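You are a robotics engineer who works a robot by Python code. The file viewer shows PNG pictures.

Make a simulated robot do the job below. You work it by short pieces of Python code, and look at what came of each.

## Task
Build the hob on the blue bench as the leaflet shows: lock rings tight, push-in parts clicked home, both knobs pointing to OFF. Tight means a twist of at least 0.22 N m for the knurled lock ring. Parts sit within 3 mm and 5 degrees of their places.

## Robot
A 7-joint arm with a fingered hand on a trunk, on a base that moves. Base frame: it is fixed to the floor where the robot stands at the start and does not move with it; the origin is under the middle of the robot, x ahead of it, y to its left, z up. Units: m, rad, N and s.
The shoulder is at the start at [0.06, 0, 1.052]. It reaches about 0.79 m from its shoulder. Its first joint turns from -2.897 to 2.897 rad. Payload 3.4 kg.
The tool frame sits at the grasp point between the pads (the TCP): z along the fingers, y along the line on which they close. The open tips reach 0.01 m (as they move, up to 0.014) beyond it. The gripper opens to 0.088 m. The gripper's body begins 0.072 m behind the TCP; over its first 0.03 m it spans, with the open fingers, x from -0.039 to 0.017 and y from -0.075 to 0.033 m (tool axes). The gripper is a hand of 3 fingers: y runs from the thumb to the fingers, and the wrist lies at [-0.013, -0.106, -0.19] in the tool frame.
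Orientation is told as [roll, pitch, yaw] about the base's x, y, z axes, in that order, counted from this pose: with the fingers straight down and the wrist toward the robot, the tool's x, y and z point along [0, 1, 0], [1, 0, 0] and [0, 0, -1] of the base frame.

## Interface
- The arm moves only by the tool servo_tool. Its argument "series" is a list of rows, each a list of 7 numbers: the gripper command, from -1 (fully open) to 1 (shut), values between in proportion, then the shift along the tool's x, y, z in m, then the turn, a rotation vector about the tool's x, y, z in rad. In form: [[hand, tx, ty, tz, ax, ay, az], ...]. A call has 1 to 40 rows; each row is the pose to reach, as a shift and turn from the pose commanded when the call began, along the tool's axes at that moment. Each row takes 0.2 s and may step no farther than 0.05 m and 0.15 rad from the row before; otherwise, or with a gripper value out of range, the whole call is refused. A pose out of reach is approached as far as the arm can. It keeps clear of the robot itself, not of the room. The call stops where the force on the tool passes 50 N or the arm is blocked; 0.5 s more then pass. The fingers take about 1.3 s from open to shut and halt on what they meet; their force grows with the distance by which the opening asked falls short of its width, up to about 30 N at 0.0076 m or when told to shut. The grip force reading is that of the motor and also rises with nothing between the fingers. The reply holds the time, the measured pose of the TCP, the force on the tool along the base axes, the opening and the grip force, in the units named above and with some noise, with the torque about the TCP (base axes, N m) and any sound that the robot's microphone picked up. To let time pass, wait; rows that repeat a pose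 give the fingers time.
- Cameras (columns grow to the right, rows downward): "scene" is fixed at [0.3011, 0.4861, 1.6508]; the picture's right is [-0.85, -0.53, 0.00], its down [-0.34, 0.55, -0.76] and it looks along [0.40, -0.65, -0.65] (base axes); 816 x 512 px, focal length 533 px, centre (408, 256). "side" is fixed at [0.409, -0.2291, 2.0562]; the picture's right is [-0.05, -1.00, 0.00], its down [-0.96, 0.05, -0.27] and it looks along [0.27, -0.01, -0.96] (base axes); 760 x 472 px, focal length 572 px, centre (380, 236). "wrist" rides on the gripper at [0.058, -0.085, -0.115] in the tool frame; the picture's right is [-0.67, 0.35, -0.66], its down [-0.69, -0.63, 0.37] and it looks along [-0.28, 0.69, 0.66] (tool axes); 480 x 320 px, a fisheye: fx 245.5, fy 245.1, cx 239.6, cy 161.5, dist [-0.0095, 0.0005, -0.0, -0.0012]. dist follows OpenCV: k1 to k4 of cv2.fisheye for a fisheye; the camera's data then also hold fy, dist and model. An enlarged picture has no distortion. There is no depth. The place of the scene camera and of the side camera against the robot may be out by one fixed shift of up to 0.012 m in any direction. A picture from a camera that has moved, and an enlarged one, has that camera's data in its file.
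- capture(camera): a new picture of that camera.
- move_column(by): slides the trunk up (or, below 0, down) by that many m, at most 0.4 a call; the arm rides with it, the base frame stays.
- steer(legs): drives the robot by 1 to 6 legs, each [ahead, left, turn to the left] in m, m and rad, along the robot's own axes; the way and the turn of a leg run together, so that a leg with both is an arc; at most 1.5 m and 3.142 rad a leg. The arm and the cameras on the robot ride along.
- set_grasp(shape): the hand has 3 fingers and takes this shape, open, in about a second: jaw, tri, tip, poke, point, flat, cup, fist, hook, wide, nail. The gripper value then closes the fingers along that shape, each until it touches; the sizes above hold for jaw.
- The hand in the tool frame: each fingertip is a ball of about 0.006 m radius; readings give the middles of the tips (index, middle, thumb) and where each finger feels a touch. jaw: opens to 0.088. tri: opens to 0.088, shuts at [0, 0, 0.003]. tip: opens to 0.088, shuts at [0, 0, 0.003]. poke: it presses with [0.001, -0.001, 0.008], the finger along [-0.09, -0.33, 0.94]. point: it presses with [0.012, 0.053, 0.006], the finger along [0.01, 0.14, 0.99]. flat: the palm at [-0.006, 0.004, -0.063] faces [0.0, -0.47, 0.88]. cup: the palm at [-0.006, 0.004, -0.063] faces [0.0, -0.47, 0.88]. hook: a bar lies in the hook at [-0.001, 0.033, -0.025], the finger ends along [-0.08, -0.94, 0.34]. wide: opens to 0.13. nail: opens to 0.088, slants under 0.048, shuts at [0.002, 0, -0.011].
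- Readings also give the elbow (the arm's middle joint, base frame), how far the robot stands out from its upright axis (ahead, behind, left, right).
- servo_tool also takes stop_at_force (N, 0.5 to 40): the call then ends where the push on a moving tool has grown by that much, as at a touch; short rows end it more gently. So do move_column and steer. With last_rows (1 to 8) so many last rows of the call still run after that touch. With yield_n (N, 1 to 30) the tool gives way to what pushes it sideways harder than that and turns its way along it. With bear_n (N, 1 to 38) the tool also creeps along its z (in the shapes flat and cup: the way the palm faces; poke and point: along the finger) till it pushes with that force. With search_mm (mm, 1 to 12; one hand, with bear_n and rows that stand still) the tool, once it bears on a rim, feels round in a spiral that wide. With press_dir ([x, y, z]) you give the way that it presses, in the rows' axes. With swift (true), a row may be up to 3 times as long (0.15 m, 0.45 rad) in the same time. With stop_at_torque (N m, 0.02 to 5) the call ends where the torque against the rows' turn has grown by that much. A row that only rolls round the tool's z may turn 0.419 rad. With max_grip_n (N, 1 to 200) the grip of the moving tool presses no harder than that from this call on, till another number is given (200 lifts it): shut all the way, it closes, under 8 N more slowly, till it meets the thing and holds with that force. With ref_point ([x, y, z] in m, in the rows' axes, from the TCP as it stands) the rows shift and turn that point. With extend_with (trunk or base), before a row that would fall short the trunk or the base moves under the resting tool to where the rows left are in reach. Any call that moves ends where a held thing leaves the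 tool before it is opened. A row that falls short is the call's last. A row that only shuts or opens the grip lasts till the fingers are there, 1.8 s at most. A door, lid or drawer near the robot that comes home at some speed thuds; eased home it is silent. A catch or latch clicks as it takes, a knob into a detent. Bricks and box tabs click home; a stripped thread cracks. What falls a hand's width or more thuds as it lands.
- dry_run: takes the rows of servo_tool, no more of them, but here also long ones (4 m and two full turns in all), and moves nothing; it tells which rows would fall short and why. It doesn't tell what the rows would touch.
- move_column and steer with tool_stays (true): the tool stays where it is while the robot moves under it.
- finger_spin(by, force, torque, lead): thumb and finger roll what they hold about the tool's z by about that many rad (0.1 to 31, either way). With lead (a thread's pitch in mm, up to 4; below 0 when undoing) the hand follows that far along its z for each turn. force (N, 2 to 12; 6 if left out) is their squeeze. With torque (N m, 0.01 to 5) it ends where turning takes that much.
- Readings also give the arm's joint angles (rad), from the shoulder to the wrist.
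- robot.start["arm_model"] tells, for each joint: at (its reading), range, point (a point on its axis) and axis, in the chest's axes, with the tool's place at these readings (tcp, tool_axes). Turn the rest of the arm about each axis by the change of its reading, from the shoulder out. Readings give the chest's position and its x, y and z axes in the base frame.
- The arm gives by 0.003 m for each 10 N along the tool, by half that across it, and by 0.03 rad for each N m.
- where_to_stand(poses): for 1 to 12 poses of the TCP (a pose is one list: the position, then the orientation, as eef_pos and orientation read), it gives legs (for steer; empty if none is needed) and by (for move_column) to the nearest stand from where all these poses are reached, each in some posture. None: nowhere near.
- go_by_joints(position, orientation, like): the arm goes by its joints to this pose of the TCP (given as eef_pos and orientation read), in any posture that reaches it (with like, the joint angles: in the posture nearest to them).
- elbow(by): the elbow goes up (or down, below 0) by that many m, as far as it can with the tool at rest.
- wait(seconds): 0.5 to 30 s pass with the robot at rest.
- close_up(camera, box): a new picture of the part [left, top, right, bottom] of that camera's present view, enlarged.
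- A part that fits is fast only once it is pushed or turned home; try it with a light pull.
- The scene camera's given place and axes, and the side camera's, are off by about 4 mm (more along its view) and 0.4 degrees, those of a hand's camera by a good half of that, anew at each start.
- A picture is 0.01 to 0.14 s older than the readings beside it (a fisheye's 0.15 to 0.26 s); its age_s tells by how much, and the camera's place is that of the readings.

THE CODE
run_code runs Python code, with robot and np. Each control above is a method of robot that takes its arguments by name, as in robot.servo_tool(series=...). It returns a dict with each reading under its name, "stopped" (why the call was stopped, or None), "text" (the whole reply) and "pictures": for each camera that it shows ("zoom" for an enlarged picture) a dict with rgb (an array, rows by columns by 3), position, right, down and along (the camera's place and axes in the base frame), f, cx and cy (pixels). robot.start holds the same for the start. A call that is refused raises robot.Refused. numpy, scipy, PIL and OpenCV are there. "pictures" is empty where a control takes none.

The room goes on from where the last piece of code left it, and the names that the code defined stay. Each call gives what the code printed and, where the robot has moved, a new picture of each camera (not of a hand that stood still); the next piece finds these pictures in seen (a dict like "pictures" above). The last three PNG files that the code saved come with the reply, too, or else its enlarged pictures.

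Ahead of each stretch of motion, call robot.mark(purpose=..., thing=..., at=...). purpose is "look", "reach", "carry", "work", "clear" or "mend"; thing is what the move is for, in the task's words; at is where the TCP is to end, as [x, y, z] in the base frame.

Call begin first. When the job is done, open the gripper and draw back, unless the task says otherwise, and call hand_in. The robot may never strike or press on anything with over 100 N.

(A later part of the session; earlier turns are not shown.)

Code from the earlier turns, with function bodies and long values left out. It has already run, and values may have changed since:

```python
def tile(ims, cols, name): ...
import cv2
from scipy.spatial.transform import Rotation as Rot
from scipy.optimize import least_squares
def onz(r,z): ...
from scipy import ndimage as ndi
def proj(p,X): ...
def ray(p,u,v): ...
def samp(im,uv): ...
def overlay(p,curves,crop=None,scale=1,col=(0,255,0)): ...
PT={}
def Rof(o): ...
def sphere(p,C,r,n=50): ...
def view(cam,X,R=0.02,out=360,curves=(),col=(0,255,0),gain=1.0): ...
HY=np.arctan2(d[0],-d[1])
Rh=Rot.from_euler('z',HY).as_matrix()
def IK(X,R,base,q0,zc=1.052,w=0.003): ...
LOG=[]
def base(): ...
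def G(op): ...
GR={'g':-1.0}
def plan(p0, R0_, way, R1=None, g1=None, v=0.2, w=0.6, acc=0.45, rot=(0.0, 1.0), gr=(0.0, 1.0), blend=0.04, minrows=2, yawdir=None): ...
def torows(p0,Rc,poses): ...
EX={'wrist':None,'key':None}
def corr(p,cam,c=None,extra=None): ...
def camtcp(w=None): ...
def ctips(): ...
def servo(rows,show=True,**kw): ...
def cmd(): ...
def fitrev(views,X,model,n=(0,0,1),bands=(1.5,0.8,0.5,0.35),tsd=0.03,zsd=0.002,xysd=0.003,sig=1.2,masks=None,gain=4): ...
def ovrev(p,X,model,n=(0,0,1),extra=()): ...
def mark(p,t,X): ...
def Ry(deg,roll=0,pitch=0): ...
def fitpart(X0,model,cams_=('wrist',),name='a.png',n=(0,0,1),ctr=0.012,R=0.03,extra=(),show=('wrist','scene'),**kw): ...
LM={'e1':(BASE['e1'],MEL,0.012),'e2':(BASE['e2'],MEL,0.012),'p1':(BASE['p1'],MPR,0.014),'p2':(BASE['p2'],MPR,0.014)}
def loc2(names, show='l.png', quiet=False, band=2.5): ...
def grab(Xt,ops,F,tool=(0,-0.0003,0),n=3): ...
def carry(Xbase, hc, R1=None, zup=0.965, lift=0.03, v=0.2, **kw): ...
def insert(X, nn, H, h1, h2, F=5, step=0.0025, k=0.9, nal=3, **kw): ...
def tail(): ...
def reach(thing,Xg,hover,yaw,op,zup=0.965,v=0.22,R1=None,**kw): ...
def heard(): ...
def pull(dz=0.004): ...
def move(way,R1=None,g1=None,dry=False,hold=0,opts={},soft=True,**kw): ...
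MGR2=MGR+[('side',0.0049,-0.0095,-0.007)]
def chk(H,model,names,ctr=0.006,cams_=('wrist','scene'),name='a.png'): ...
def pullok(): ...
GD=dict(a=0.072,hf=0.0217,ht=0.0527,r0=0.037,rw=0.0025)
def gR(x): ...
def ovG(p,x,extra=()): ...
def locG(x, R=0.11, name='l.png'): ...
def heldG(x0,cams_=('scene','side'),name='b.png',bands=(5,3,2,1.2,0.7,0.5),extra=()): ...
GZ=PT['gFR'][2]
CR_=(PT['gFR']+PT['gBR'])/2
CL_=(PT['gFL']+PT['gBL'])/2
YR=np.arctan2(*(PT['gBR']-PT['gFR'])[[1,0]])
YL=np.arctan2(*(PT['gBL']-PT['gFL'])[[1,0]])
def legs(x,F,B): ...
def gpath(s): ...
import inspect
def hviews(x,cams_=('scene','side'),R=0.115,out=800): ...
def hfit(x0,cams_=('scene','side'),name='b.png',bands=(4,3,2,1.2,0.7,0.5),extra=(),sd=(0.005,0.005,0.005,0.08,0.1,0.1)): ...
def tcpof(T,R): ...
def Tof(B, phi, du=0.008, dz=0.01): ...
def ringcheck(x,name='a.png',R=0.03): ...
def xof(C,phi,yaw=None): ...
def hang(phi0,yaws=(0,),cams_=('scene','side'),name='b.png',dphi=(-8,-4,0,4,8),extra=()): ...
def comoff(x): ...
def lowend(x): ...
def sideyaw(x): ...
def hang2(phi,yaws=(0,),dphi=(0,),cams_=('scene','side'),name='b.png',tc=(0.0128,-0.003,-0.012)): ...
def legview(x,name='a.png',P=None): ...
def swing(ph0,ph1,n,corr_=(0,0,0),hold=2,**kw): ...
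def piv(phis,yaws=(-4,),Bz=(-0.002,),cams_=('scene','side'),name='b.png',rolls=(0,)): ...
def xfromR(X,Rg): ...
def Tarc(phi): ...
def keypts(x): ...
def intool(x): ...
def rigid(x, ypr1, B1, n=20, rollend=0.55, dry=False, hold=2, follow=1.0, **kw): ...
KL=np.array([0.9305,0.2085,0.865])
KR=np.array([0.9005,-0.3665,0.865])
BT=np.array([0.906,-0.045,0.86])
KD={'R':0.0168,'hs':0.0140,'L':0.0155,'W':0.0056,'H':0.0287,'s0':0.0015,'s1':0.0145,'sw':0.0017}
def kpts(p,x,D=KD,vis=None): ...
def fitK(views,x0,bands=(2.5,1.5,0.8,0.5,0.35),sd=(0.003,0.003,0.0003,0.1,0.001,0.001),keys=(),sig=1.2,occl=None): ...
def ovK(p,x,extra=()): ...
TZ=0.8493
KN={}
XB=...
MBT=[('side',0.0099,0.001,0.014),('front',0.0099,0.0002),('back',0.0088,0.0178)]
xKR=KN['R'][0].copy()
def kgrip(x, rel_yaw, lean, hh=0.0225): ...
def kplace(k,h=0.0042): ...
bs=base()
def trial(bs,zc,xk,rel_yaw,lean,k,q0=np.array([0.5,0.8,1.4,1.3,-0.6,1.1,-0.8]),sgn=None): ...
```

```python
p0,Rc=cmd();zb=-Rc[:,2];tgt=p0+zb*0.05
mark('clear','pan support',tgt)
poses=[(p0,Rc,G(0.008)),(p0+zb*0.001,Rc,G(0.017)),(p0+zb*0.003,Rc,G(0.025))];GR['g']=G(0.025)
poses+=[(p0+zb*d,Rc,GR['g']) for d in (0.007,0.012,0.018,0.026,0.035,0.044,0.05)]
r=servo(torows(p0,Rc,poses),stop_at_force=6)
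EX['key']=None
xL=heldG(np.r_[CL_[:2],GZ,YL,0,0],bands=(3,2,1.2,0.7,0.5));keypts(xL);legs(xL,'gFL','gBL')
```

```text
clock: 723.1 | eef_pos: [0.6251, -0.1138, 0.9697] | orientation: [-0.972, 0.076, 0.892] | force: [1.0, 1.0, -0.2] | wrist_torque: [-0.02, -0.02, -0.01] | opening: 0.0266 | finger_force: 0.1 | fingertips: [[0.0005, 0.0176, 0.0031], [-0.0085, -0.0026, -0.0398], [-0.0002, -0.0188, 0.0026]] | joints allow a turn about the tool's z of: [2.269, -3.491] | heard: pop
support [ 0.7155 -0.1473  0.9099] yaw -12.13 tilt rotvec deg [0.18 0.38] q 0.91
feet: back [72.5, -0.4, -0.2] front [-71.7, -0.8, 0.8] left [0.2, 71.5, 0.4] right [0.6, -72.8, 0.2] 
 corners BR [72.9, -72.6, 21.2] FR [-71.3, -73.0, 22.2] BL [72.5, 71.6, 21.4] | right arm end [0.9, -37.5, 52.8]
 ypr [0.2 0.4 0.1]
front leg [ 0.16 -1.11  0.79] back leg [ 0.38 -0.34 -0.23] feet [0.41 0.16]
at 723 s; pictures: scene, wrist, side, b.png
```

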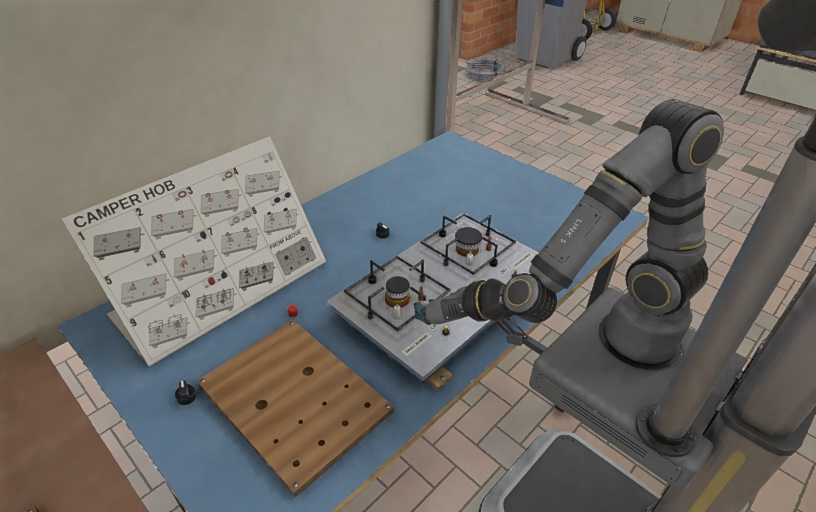

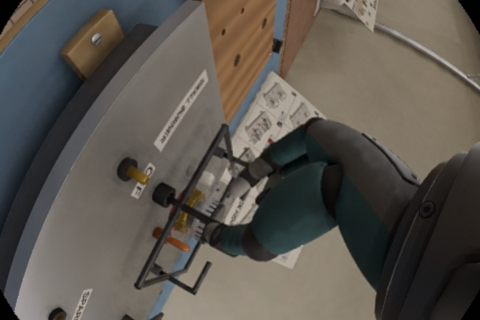

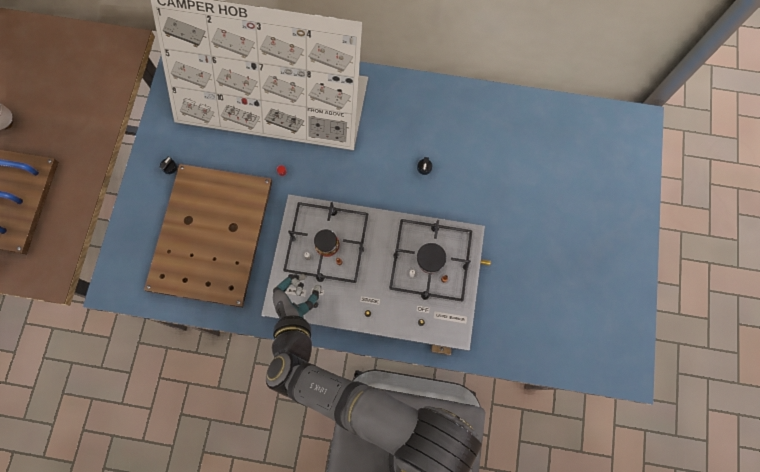

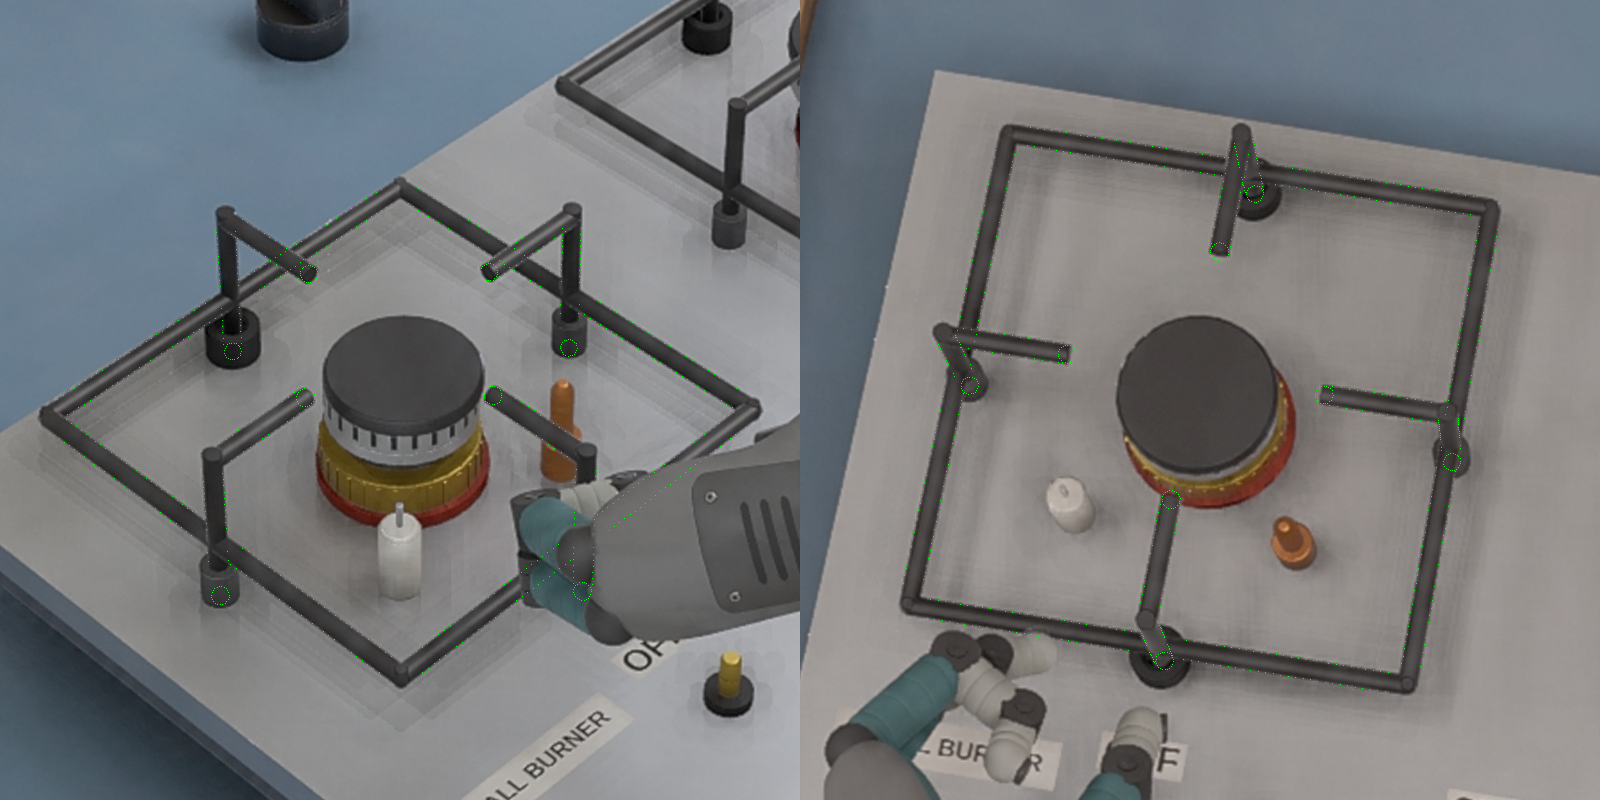

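```python
for i,r in enumerate(LOG):
    h=[l for l in r['text'].split('\n') if l.startswith('heard')]
    if h: print(i,round(r['clock']),h,np.round(Rh.T@np.array(r['eef_pos']),3),r['force'])
print(LOG[-1]['text'])
ims=[]
for k in ('gFL','gBL','gFR','gBR'):
    for c in ('scene','side','wrist'):
        X=PT[k]
        try:
            p=view(c,X+[0,0,0.006],0.014,380,gain=1.7);ims.append(ovrev(p,X+[0,0,0.0002],MGR2[:3]))
        except Exception as e: ims.append(np.zeros((380,380,3),np.uint8))
tile(ims,3,'a.png')
```

```text
69 311 ['heard: snap'] [0.697 0.039 0.926] [-1.2, 2.4, 3.7]
75 325 ['heard: snap'] [ 0.698 -0.175  0.927] [-1.4, 2.0, 4.1]
82 341 ['heard: snap'] [ 0.696 -0.243  0.92 ] [1.4, -2.0, 4.9]
90 360 ['heard: snap'] [ 0.696 -0.025  0.936] [0.3, -0.2, -0.2]
103 393 ['heard: snap'] [ 0.8   -0.208  0.921] [3.3, -0.1, 7.0]
109 410 ['heard: snap'] [ 0.658 -0.208  0.921] [0.3, -0.8, 7.0]
115 426 ['heard: snap'] [0.803 0.008 0.921] [1.0, -1.5, 6.4]
121 441 ['heard: snap'] [0.66  0.008 0.919] [-0.9, 1.7, 8.1]
218 723 ['heard: pop'] [0.635 0.022 0.97 ] [1.0, 1.0, -0.2]
clock: 723.1
eef_pos: [0.6251, -0.1138, 0.9697]
orientation: [-0.972, 0.076, 0.892]
force: [1.0, 1.0, -0.2]
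wrist_torque: [-0.02, -0.02, -0.01]
opening: 0.0266
finger_force: 0.1
shape: tip
fingertips: [[0.0005, 0.0176, 0.0031], [-0.0085, -0.0026, -0.0398], [-0.0002, -0.0188, 0.0026]]
joint angles: [0.068, 0.148, 1.271, 2.346, -1.703, 0.89, 0.984]
elbow: [0.3388, -0.313, 1.2981]
joints allow a turn about the tool's z of: [2.269, -3.491]
trunk travel left (down, up): [-0.514, 0.076]
robot x, y, heading: [0.2271, -0.3156, -0.217]
stands out: [0.366, 0.272, 0.343, 0.28]
chest position: [0.2255, -0.3143, 1.0409]
chest axes: [[0.9766, -0.2151, 0.0006], [0.2151, 0.9766, -0.0009], [-0.0004, 0.001, 1.0]]
heard: pop
at 723 s; pictures: a.png
```

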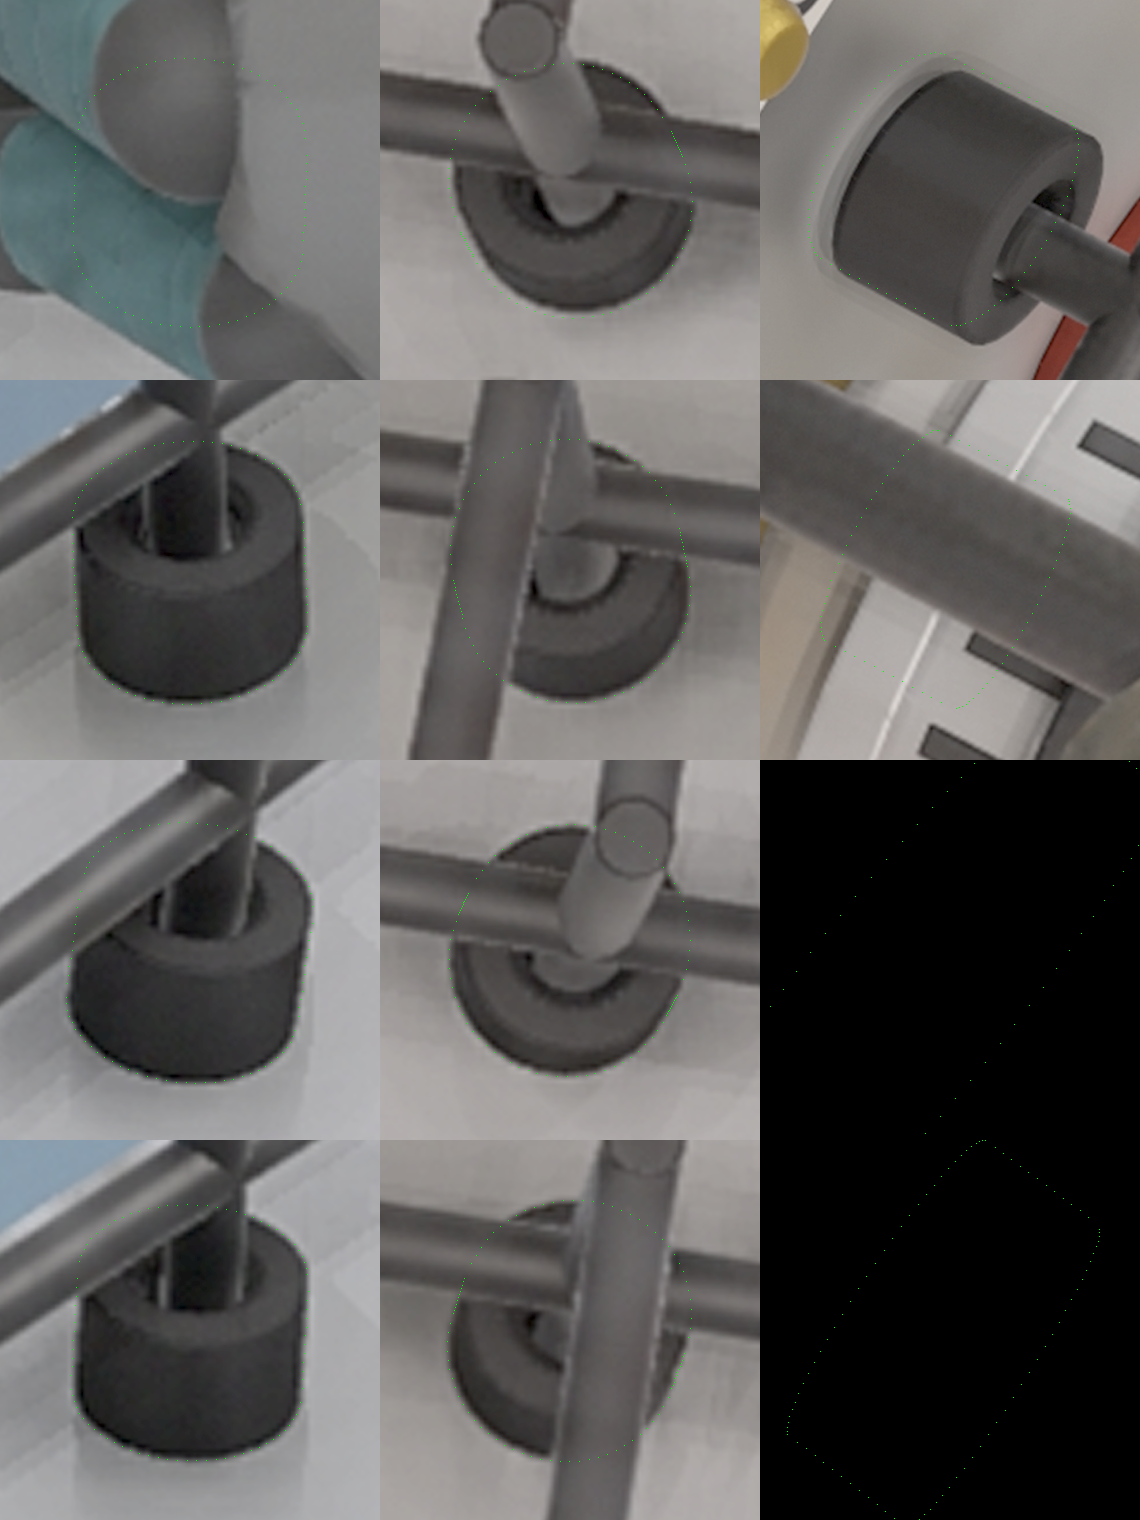

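```python
for i in list(range(100,106))+list(range(118,124))+list(range(67,72))+list(range(88,100)):
    r=LOG[i];print(i,round(r['clock'],1),np.round(Rh.T@np.array(r['eef_pos']),4),r['force'],r.get('mean force'),r['opening'],(r.get('stopped') or '')[:60],r['kw'] if 'kw' in r else '')
MSP=[('side',0.003,0.005,0.0155),('side',0.00725,0.0005,0.0036),('front',0.00725,0.0001),('back',0.0072,0.0042)]
EX['key']=None
ims=[]
for nm,X,M,cs in (('sL',np.r_[PT['sL'][:2],GZ],MSP,('scene','side')),('EL',LM['EL'][0],LM['EL'][1],('scene','side')),('ER',LM['ER'][0],LM['ER'][1],('scene','side')),('PL',PT['pL'],LM['PR'][1],('scene','side')),('PR',LM['PR'][0],LM['PR'][1],('scene','side')),('GBL',LM['GBL'][0],LM['GBL'][1],('scene','side'))):
    vs=[view(c,np.array(X)+[0,0,0.012],0.024,500,gain=1.2) for c in cs]
    Xf,nn,q_=fitrev(vs,np.array(X,float),M,tsd=0.05);print(nm,np.round(Rh.T@(Xf-X)*1e3,2),np.degrees(Rh.T@nn)[:2].round(1),round(q_,2))
    if nm in('EL','PL','sL'): ims+=[ovrev(p,Xf,M,nn) for p in vs]
tile(ims,2,'a.png')
```

```text
100 383.1 [0.616  0.1981 0.8874] [-0.3, 0.5, -0.2] None 0.0312  {}
101 386.0 [0.6152 0.1952 0.8779] [0.2, -0.6, -0.1] [-0.02, 0.13, -0.04] 0.0153  {'max_grip_n': 12}
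102 390.6 [ 0.802  -0.209   0.9428] [0.0, 0.5, 0.0] None 0.0149  {}
103 393.2 [ 0.8004 -0.2083  0.9206] [3.3, -0.1, 7.0] None 0.0153  {'stop_at_force': 11}
104 394.2 [ 0.8007 -0.209   0.9221] [2.0, 1.4, -2.5] [1.41, 1.47, -1.83] 0.0152  {}
105 396.3 [ 0.8    -0.2097  0.9613] [-0.3, 0.4, -1.0] None 0.0265  {}
118 432.6 [0.6164 0.3479 0.889 ] [0.4, -0.2, -0.7] None 0.0323  {}
119 435.4 [0.6166 0.345  0.8758] [1.3, 0.4, 0.0] [0.15, 0.02, -0.04] 0.0163  {'max_grip_n': 12}
120 438.6 [0.6571 0.0099 0.9421] [-0.7, 0.7, -1.5] None 0.0163  {}
121 441.2 [0.6604 0.0078 0.9187] [-0.9, 1.7, 8.1] None 0.0164  {'stop_at_force': 11}
122 442.0 [0.6588 0.0078 0.9204] [-0.2, 1.4, -2.3] [-0.05, 1.39, -1.95] 0.0162  {}
123 444.3 [0.6598 0.0072 0.9691] [-1.0, 0.4, 0.0] None 0.0287  {}
67 305.3 [0.6722 0.2959 0.8834] [0.9, -0.4, 0.0] [0.12, -0.12, 0.39] 0.0111  {'max_grip_n': 14}
68 308.2 [0.698  0.0406 0.9459] [-0.3, 0.5, -0.6] None 0.0108  {}
69 310.8 [0.6974 0.0388 0.926 ] [-1.2, 2.4, 3.7] None 0.0111  {'stop_at_force': 6}
70 311.5 [0.6987 0.0381 0.9268] [-2.0, 1.3, -2.1] None 0.011  {}
71 313.7 [0.6986 0.0403 0.9616] [0.0, -0.3, -0.1] None 0.0243  {}
88 356.8 [ 0.6949 -0.0251  0.9259] [0.2, -0.9, 1.3] None 0.0076 stopped in row 9: the force on the tool changed by as much a {'stop_at_force': 5}
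89 358.5 [ 0.6964 -0.026   0.9228] [2.3, -0.6, 3.1] None 0.0084  {'stop_at_force': 14}
90 360.1 [ 0.6963 -0.0247  0.9361] [0.3, -0.2, -0.2] None 0.0179  {'max_grip_n': 8}
91 362.0 [ 0.697  -0.0248  0.9354] [1.0, -0.8, 0.8] None 0.0047  {'max_grip_n': 8}
92 364.2 [ 0.6976 -0.024   0.9326] [0.5, -0.4, 2.3] None 0.0053 stopped in row 7: the force on the tool changed by as much a {'stop_at_force': 11}
93 365.0 [ 0.697  -0.0239  0.9336] [0.7, -0.3, 0.5] [0.62, -1.42, 0.31] 0.005  {}
94 366.1 [ 0.6968 -0.0232  0.9363] [-0.1, -0.7, -2.2] [0.39, -0.89, -2.92] 0.0049  {}
95 368.3 [ 0.6952 -0.0238  0.9657] [-0.6, -0.5, -0.2] None 0.0217  {}
96 371.5 [ 0.6976 -0.2383  0.9436] [-0.5, 0.0, 1.2] None 0.0216  {}
97 373.6 [ 0.6972 -0.2388  0.9355] [-0.2, -0.4, 0.2] [0.0, 0.0, -0.01] 0.0063  {'max_grip_n': 8}
98 375.6 [ 0.6975 -0.2407  0.9323] [0.9, 1.2, 8.8] None 0.0047  {'stop_at_force': 10}
99 379.4 [ 0.6992 -0.2425  0.9615] [-0.3, -0.9, -0.6] None 0.0218  {}
sL [1.54 0.17 0.32] [ 0.6 -4.6] 0.68
EL [-0.04 -0.02 -0.05] [-0.4  0.1] 0.7
ER [ 0.02 -0.03 -0.1 ] [-0.3  0.2] 0.66
PL [-0.26  0.27  0.34] [ 0.9 -0.9] 0.63
PR [-0.05 -0.06  0.29] [ 0.2 -1.2] 0.6
GBL [ 0.06 -0.    0.25] [-1.1  0.7] 0.73
at 723 s; pictures: a.png
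```

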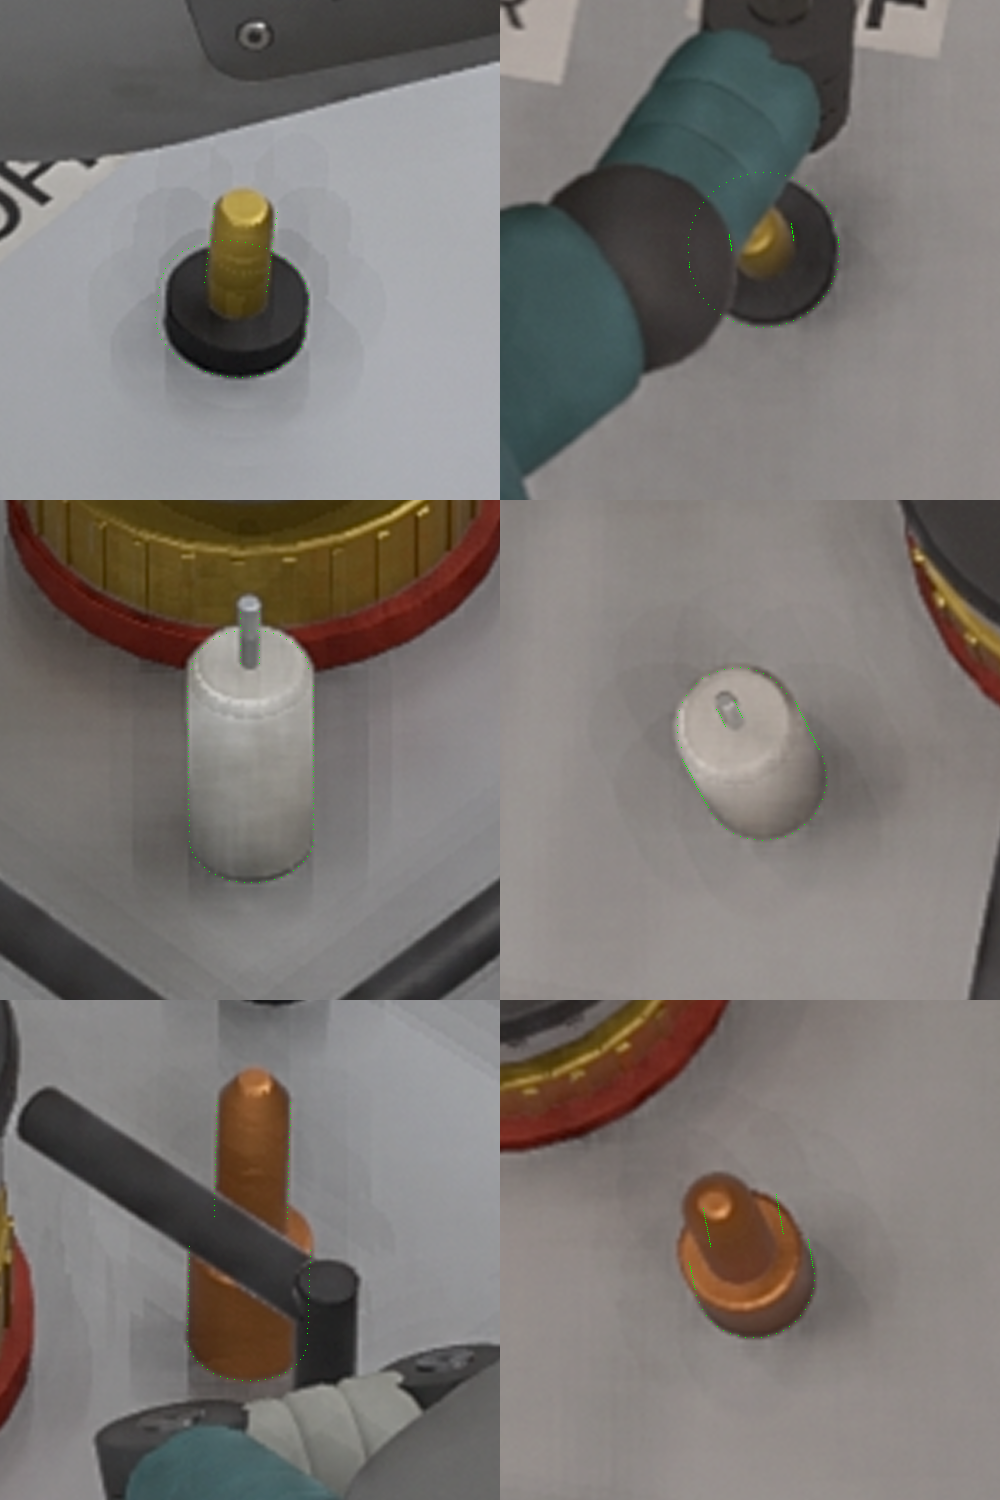

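```python
EX['key']=None
locG(xL,name=None)
X=LM['GFL'][0]
for M,nm,X0 in ((LM['GFL'][1],'GFL',X),(MSP,'sL',np.r_[PT['sL'][:2],GZ])):
    for zsd,xysd in ((0.003,0.0001),(0.0001,0.003)):
        vs=[view('wrist',X0+[0,0,0.008],0.018,600,gain=1.5)]
        Xf,nn,q_=fitrev(vs,X0.copy(),M,tsd=0.05 if nm=='GFL' else 1e-4,zsd=zsd,xysd=xysd,bands=(2.5,1.5,0.8,0.5,0.35));print(nm,zsd,np.round(Rh.T@(Xf-X0)*1e3,2),np.degrees(Rh.T@nn)[:2].round(1),round(q_,2))
    if nm=='GFL': im1=ovrev(vs[0],X0,M);im0=vs[0]['rgb']
    else: im2=ovrev(vs[0],X0,M);im3=vs[0]['rgb']
tile([im0,im1,im3,im2],2,'a.png')
```

```text
support fit q 0.73 corr [-1.01 -0.35 -0.32  1.33 -0.23 -0.51]
GFL 0.003 [ 0.02 -0.36  1.09] [-0.7 -0.4] 0.97
GFL 0.0001 [ 1.92 -0.34  0.3 ] [-1.9 -0.2] 0.81
sL 0.003 [ 0.05 -0.33  1.19] [-0. -0.] 0.63
sL 0.0001 [ 1.79 -0.32 -0.05] [-0. -0.] 0.72
at 723 s; pictures: a.png
```

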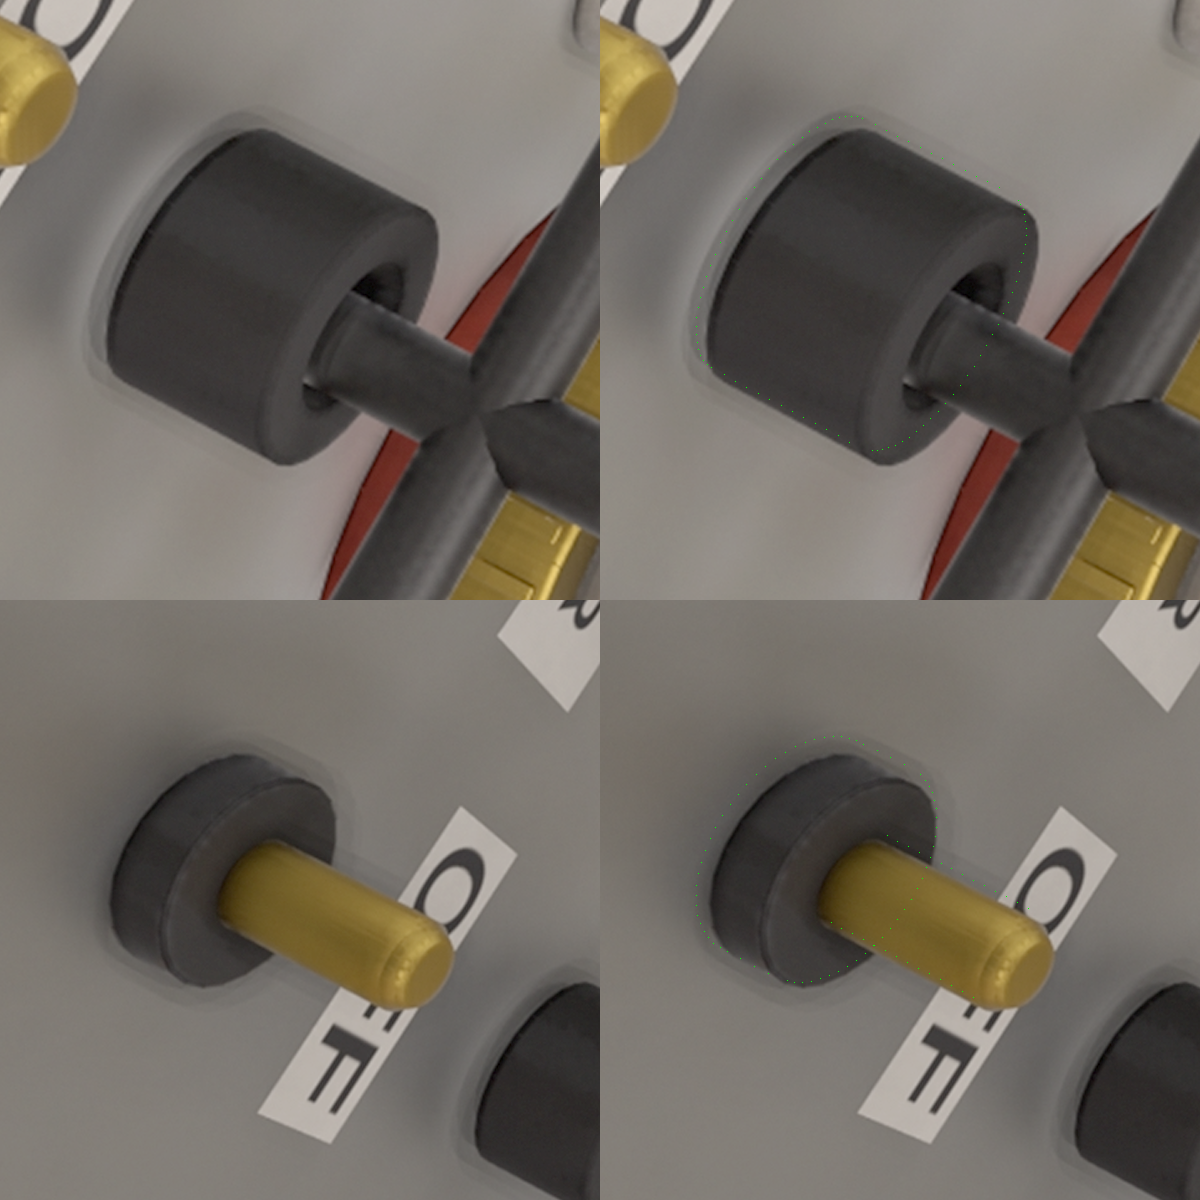

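```python
pc,Rc=camtcp();M_c=pc+Rc@[0,0,-0.04]
FV={c:view(c,M_c,0.062,760,gain=1.3) for c in ('scene','side')}
def grid(p):
    im=p['rgb'].copy()
    for k in range(0,im.shape[0],100):
        for j in range(0,im.shape[1],100): cv2.drawMarker(im,(j,k),(255,255,0),cv2.MARKER_CROSS,8,1)
    return im
tile([grid(FV['scene']),grid(FV['side'])],2,'a.png')
for nm,uv in (('front edge',(330,326)),('front edge',(460,347)),('back edge',(380,209))):
    print(nm,np.round(Rh.T@onz(ray(corr(seen['side'],'side'),*uv),GZ),3))
```

```text
front edge [ 0.566 -0.028  0.91 ]
front edge [ 0.567 -0.289  0.91 ]
back edge [ 0.825 -0.087  0.91 ]
at 723 s; pictures: a.png
```

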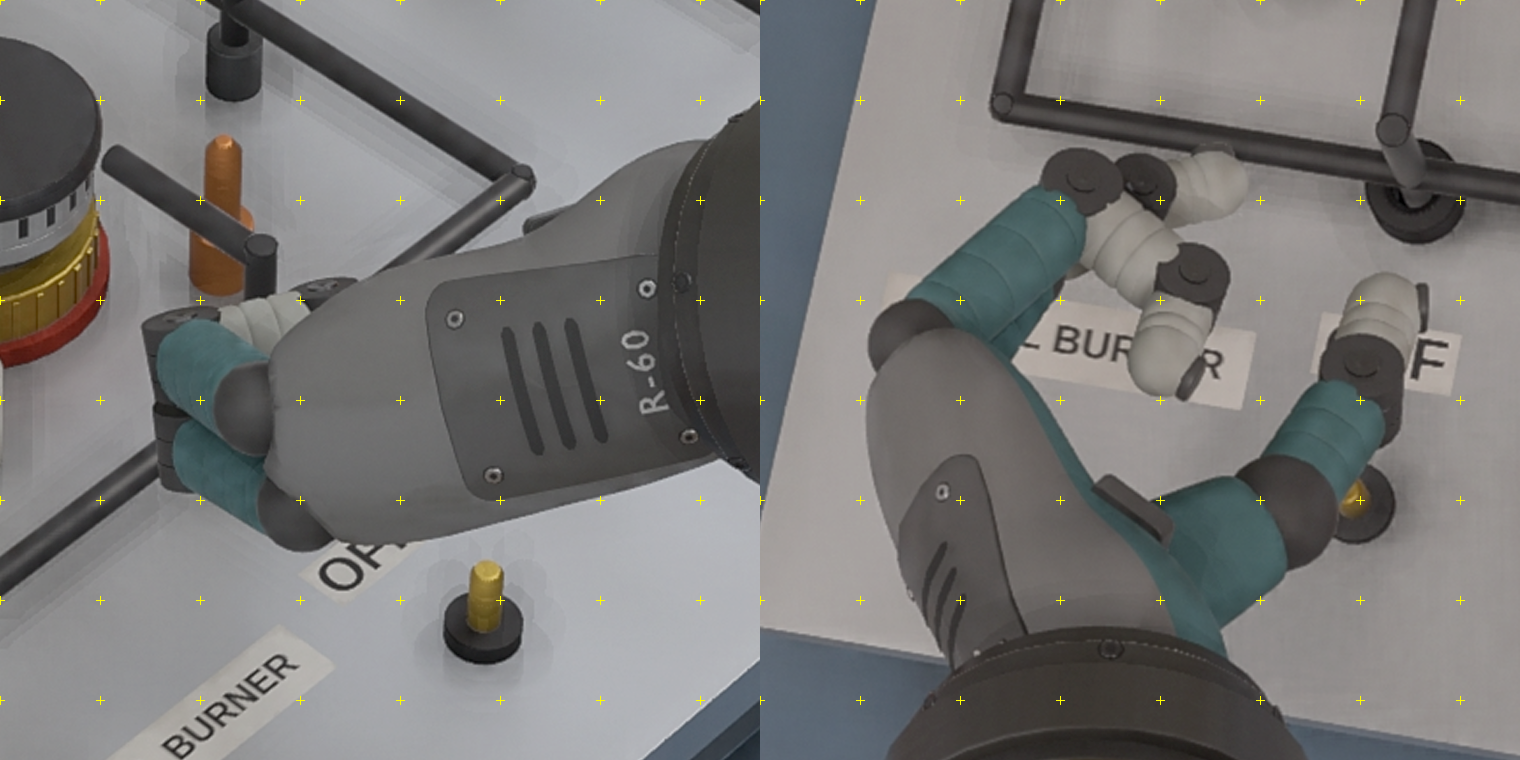

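```python
def onx(uv,xx):
    o,d=ray(FV['side'],*uv);o=Rc.T@(o-pc);d=Rc.T@d;return o+d*(xx-o[0])/d[0]
for nm,uv,xx in (('mMCP',(152,342),-0.011),('mPIP',(320,180),-0.018),('mDIP',(434,270),-0.016),('mtip',(408,360),-0.0085),('itip',(452,183),0.0005),('iDIP',(383,186),-0.005),('iPIP',(295,250),0.004),('ttip',(625,305),0),('tIP',(600,362),-0.007),('tMCP',(522,510),0.003),('tbase',(420,570),0.003),('palm1',(300,440),-0.01),('palm2',(380,510),-0.01)):
    print(nm,np.round(onx(uv,xx)*1e3,1))
print(LOG[-1]['fingertips'])
```

```text
mMCP [-11.   26.2 -69.3]
mPIP [-18.   26.5 -28.3]
mDIP [-16.    2.3 -27.9]
mtip [ -8.5  -3.8 -40. ]
itip [ 0.5 18.6  2.7]
iDIP [ -5.   23.9 -11. ]
iPIP [  4.   28.9 -25.6]
ttip [  0.  -18.5   2.9]
tIP [ -7.  -25.5 -15.8]
tMCP [  3.  -32.  -41.9]
tbase [  3.  -27.9 -63.5]
palm1 [-10.   -2.6 -66.8]
palm2 [-10.  -20.5 -68.4]
[[0.0005, 0.0176, 0.0031], [-0.0085, -0.0026, -0.0398], [-0.0002, -0.0188, 0.0026]]
at 723 s; pictures: none, as the robot has not moved
```

```python
def handpts(hw):
    d=hw-18.0
    ch=[[((0.5,hw,3),6.2),((2,23.5+0.8*d,-11),7.5),((4,30+0.5*d,-28),8),((7,26,-69),8.5)],
        [((-11,26,-69),8.5),((-10.5,26,-28.5),8),((-9,2,-28),7.5),((-8,-3,-42),6.5)],
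        [((0,-hw-0.5,3),6.2),((0,-25.5-0.8*d,-16),7.5),((3,-32-0.4*d,-42),9.5),((3,-28,-64),13)],
        [((3,18,-80),14),((3,-35,-88),14)],[((-14,18,-80),14),((-22,-35,-88),16)],[((58,-85,-115),24),((20,-80,-150),12)]]
    P=[];Rr=[]
    for c in ch:
        for (A,ra),(B,rb) in zip(c,c[1:]):
            for t in np.linspace(0,1,7): P.append(np.array(A)*(1-t)+np.array(B)*t);Rr.append(ra*(1-t)+rb*t)
    return np.array(P)*1e-3,np.array(Rr)*1e-3
def wires(x):
    a_,hf,ht,r0=GD['a'],GD['hf'],GD['ht'],GD['r0'];S_=[];Rg=gR(x)
    for k in range(4):
        Rk=Rg@Rot.from_euler('z',k*np.pi/2).as_matrix()
        for A,B in (([a_,-a_,hf],[a_,a_,hf]),([a_,0,0.012 if k%2==0 else 0],[a_,0,ht]),([r0,0,ht],[a_,0,ht])): S_.append((x[:3]+Rk@A,x[:3]+Rk@B,0.00275))
    return S_
Z=np.array([0,0,1.]);xRr=np.r_[CR_[:2],GZ,YR,0,0]
OBST=wires(xL)+wires(xRr)+[(PT[k],PT[k]+Z*0.028,0.0062) for k in ('eL','eR','pL','pR')]+[(np.r_[PT[k][:2],GZ],PT[k]-Z*0.002,0.0035) for k in ('sL','sM','sR')]+[(np.r_[C[:2],GZ],np.r_[C[:2],GZ+0.030],0.024) for C in (CL_,CR_)]
def clear(X,R,hw,obst=None,plate=True):
    obst=OBST if obst is None else obst
    P,Rr=handpts(hw);W=X+P@R.T;A=np.array([o[0] for o in obst]);B=np.array([o[1] for o in obst]);ro=np.array([o[2] for o in obst]);D=B-A
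    t=np.clip(((W[:,None]-A)*D).sum(2)/(D*D).sum(1),0,1);dd=np.linalg.norm(W[:,None]-A-t[:,:,None]*D,axis=2)-Rr[:,None]-ro
    c=dd.min();U=W@Rh;over=(U[:,0]+Rr>0.566)&(P[:,2]<-0.004)
    if plate and over.any(): c=min(c,(W[over,2]-Rr[over]-GZ).min()+0.001)
    return c
bs=base();zc=LOG[-1]['chest position'][2];Sh=np.array([bs[0]+0.06*np.cos(bs[2]),bs[1]+0.06*np.sin(bs[2]),zc])
res={}
for key in ('gFL','gBL'):
    Tc=PT[key]+[0,0,0.0075];out=[]
    for yaw in range(-180,180,10):
        for roll in range(-60,61,10):
            R=Ry(yaw,roll=roll);X=tcpof(Tc,R);c0=min(clear(X,R,13),clear(X,R,16.5))
            if c0<0: continue
            ca=min(clear(X-R[:,2]*s,R,16.5) for s in (0.006,0.012,0.02,0.028,0.036,0.046,0.06));cl=clear(X+Z*0.004,R,13)
            out.append((min(c0,ca),c0,ca,cl,yaw,roll,np.linalg.norm(X+R@[-0.013,-0.106,-0.19]-Sh)))
    out.sort(reverse=True);res[key]=out;print(key)
    for o in out[:22]: print('  ',np.round(np.array(o[:4])*1e3,1),o[4:6],round(o[6],3))
```

```text
gFL
   [4.3 4.3 4.3 4.1] (-160, 20) 0.54
   [4.  4.6 4.  3.9] (-150, 10) 0.527
   [3.7 3.7 4.1 0.4] (90, -60) 0.222
   [3.5 3.5 4.6 3.1] (-160, 10) 0.529
   [3.4 3.4 4.5 3.4] (-30, 10) 0.349
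   [ 2.9  2.9  3.  -0.2] (80, -60) 0.235
   [2.9 2.9 2.9 4.1] (-160, 30) 0.552
   [2.7 3.6 2.7 3.2] (-40, 10) 0.367
   [2.6 2.6 6.1 3.9] (-170, 20) 0.543
   [2.1 3.7 2.1 3.1] (-150, 20) 0.534
   [ 2.1  2.1  2.6 -0.7] (90, -50) 0.236
   [2.1 2.5 2.1 1.9] (-140, 10) 0.522
   [2.  4.2 2.  4.2] (20, -40) 0.382
   [ 1.9  2.1  1.9 -0.9] (-90, 60) 0.4
   [1.8 1.8 3.1 1.8] (-160, -40) 0.49
   [1.7 2.1 1.7 3.7] (-160, 40) 0.564
   [1.6 2.5 1.6 2.5] (160, -40) 0.391
   [1.3 1.3 2.8 1. ] (-180, 20) 0.544
   [ 1.3  1.3  1.3 -1.5] (-20, -40) 0.483
   [1.1 1.1 4.1 2.3] (-10, 20) 0.29
   [1.  1.  4.9 3.8] (-20, 20) 0.3
   [0.9 0.9 2.8 3.7] (-30, 20) 0.315
gBL
   [4.5 4.5 5.7 4.2] (20, 20) 0.416
   [4.2 4.2 5.3 3.5] (150, 10) 0.626
   [3.8 4.1 3.8 3.2] (140, 10) 0.615
   [3.7 3.7 4.7 4. ] (-10, -50) 0.566
   [3.6 4.2 3.6 3.5] (170, -50) 0.545
   [3.6 4.6 3.6 4.2] (30, 20) 0.431
   [3.5 3.5 4.5 3.5] (30, 10) 0.428
   [3.3 3.3 5.  3.3] (10, -40) 0.491
   [3.2 3.2 7.  3.2] (0, -40) 0.518
   [3.2 3.2 6.9 3.5] (-180, -50) 0.573
   [3.1 3.5 3.1 3. ] (40, 10) 0.44
   [3.1 3.1 5.7 3.1] (-10, -40) 0.545
   [3.1 3.1 6.  4.1] (10, 20) 0.406
   [3.  3.  3.7 1.4] (170, -40) 0.556
   [2.9 2.9 6.7 4.1] (0, -50) 0.536
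   [2.9 2.9 6.6 2.9] (-180, -40) 0.581
   [2.8 2.9 2.8 2.9] (-20, -40) 0.571
   [2.8 2.8 5.2 3.6] (-170, -50) 0.6
   [2.8 2.8 4.  4.1] (10, -50) 0.506
   [2.7 2.7 6.2 2.7] (-170, -40) 0.604
   [2.7 2.7 4.3 4.2] (20, 30) 0.414
   [2.6 2.6 3.2 2.6] (-160, -40) 0.624
at 723 s; pictures: none, as the robot has not moved
```

```python
def score(key,yaw,roll,pitch,ap):
    Tc=PT[key]+[0,0,0.0078];R=Ry(yaw,roll=roll,pitch=pitch);X=tcpof(Tc,R);d=-R[:,2]*ap+Z*(1-ap);d/=np.linalg.norm(d)
    return min(clear(X,R,13),clear(X,R,16.5)),min(clear(X+d*s,R,16.5) for s in (0.006,0.012,0.018,0.024,0.03,0.036,0.046,0.056)),min(clear(X+Z*s,R,13) for s in (0.002,0.004)),clear(X+Z*0.008,R,13)
out=[]
for yaw in range(-46,-16,4):
    for roll in range(4,26,3):
        for pitch in (-6,-3,0,3,6):
            for ap in (0,1):
                s=score('gFL',yaw,roll,pitch,ap);out.append((min(s[:3]),*s,yaw,roll,pitch,ap))
out.sort(reverse=True)
for o in out[:10]: print(np.round(np.array(o[:5])*1e3,1),o[5:])
```

```text
[3.7 3.7 4.8 3.7 3.6] (-30, 10, 3, 1)
[3.6 3.6 4.7 3.6 3.1] (-26, 10, 3, 1)
[3.6 3.6 4.1 3.7 3.6] (-34, 10, 3, 1)
[3.5 3.5 3.5 3.5 3.2] (-34, 10, 0, 1)
[3.4 3.4 4.3 3.4 3.4] (-30, 10, 0, 1)
[3.4 3.4 5.2 3.9 3.6] (-26, 10, 6, 1)
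[3.4 3.4 4.6 3.7 3.7] (-26, 13, 0, 1)
[3.3 3.3 5.2 3.8 3.6] (-30, 10, 6, 1)
[3.3 3.3 3.8 3.7 3.6] (-30, 13, 0, 1)
[3.3 3.9 3.3 3.6 3.3] (-30, 13, -3, 1)
at 723 s; pictures: none, as the robot has not moved
```

```python
RGm=Ry(-30,roll=11,pitch=2);XGm=tcpof(LM['GFL'][0]*[1,1,0]+[0,0,GZ+0.0078],RGm)
p0,Rc=cmd();Xh=XGm-RGm[:,2]*0.026
way=[XGm-RGm[:,2]*0.078,Xh]
P_=plan(p0,Rc,way,RGm,G(0.0235),v=0.07,rot=(0.05,0.55),blend=[(0.012,0.012)])
print(len(P_),[round(clear(p,R,17)*1e3,1) for p,R,g in P_])
rows=move(way,RGm,G(0.0235),v=0.07,rot=(0.05,0.55),blend=[(0.012,0.012)],hold=2,dry=True)
```

```text
41 [np.float64(20.5), np.float64(19.8), np.float64(18.2), np.float64(16.7), np.float64(15.3), np.float64(14.1), np.float64(13.2), np.float64(12.7), np.float64(12.6), np.float64(12.9), np.float64(13.6), np.float64(14.5), np.float64(15.7), np.float64(17.1), np.float64(18.7), np.float64(20.3), np.float64(21.8), np.float64(22.8), np.float64(22.1), np.float64(20.7), np.float64(19.0), np.float64(17.4), np.float64(15.8), np.float64(14.2), np.float64(12.6), np.float64(11.2), np.float64(10.0), np.float64(8.8), np.float64(7.9), np.float64(7.2), np.float64(6.7), np.float64(6.6), np.float64(6.6), np.float64(6.7), np.float64(6.7), np.float64(6.7), np.float64(6.7), np.float64(6.8), np.float64(6.8), np.float64(6.9), np.float64(7.0)]
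Traceback (most recent call last):
  File "code268", line 6, in <module>
    rows=move(way,RGm,G(0.0235),v=0.07,rot=(0.05,0.55),blend=[(0.012,0.012)],hold=2,dry=True)
  File "code121", line 9, in move
    if dry: print(len(rows),robot.dry_run(series=rows)['text'].split('\nfingertips')[0]);return rows
                            ~~~~~~~~~~~~~^^^^^^^^^^^^^
Refused: the rows must be a list of 1 to 40 entries
at 723 s; pictures: none, as the robot has not moved
```

```python
kw_=dict(v=0.07,w=0.72,rot=(0.0,0.68),blend=[(0.012,0.012)])
P_=plan(p0,Rc,way,RGm,G(0.0235),**kw_)
cl=[round(float(clear(p,R,17))*1e3,1) for p,R,g in P_];print(len(P_),cl)
rows=torows(p0,Rc,P_);txt=robot.dry_run(series=rows)['text'];print(txt.split('\nfingertips')[0])
if min(cl)>5 and 'every row is in reach' in txt:
    mark('mend','grommet',XGm)
    r=move(way,RGm,G(0.0235),hold=2,**kw_)
    loc2(['EL','GFL','GBL'],show=None);pc,Rc=camtcp();print('off',np.round(Rh.T@(pc-Xh)*1e3,1),'clear',clear(pc,Rc,17))
    T_=ctips()
    def ovhand(p,X,R,hw):
        P,Rr=handpts(hw);W=X+P@R.T;return [sphere(p,w,r_,24) for w,r_ in zip(W[:63:3],Rr[:63:3])]
    tile([ovG(p,xL,ovhand(p,pc,Rc,17.5)) for p in [view(c,PT['gFL']+[0,0,0.035],0.045,520,gain=1.3) for c in ('scene','side','wrist')]],3,'a.png')
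```

```text
25 [20.1, 17.4, 15.1, 13.5, 12.7, 12.9, 14.0, 15.8, 18.1, 20.6, 22.4, 20.6, 17.8, 15.1, 12.6, 10.5, 8.9, 7.4, 6.7, 6.6, 6.6, 6.7, 6.8, 6.8, 7.0]
every row is in reach
clock: 728.9 | eef_pos: [0.6424, -0.1378, 0.9442] | orientation: [0.189, 0.032, -0.736] | force: [-0.4, -0.5, -1.1] | mean force: [0.5, -0.07, -0.04] | wrist_torque: [-0.01, 0.0, 0.0] | opening: 0.0229 | finger_force: 0.1 | fingertips: [[0.0, 0.0175, 0.0031], [-0.008, -0.0031, -0.0397], [0.0002, -0.0181, 0.0025]] | joints allow a turn about the tool's z of: [2.443, -0.873]
localized with ['EL', 'GFL', 'GBL'] corr [-0.06  1.33 -0.28 -0.11  0.32  2.83] res mm [0.24 0.31 0.05]
off [ 0.  -0.7 -0.9] clear 0.00733712608788212
at 729 s; pictures: scene, wrist, side, a.png
```

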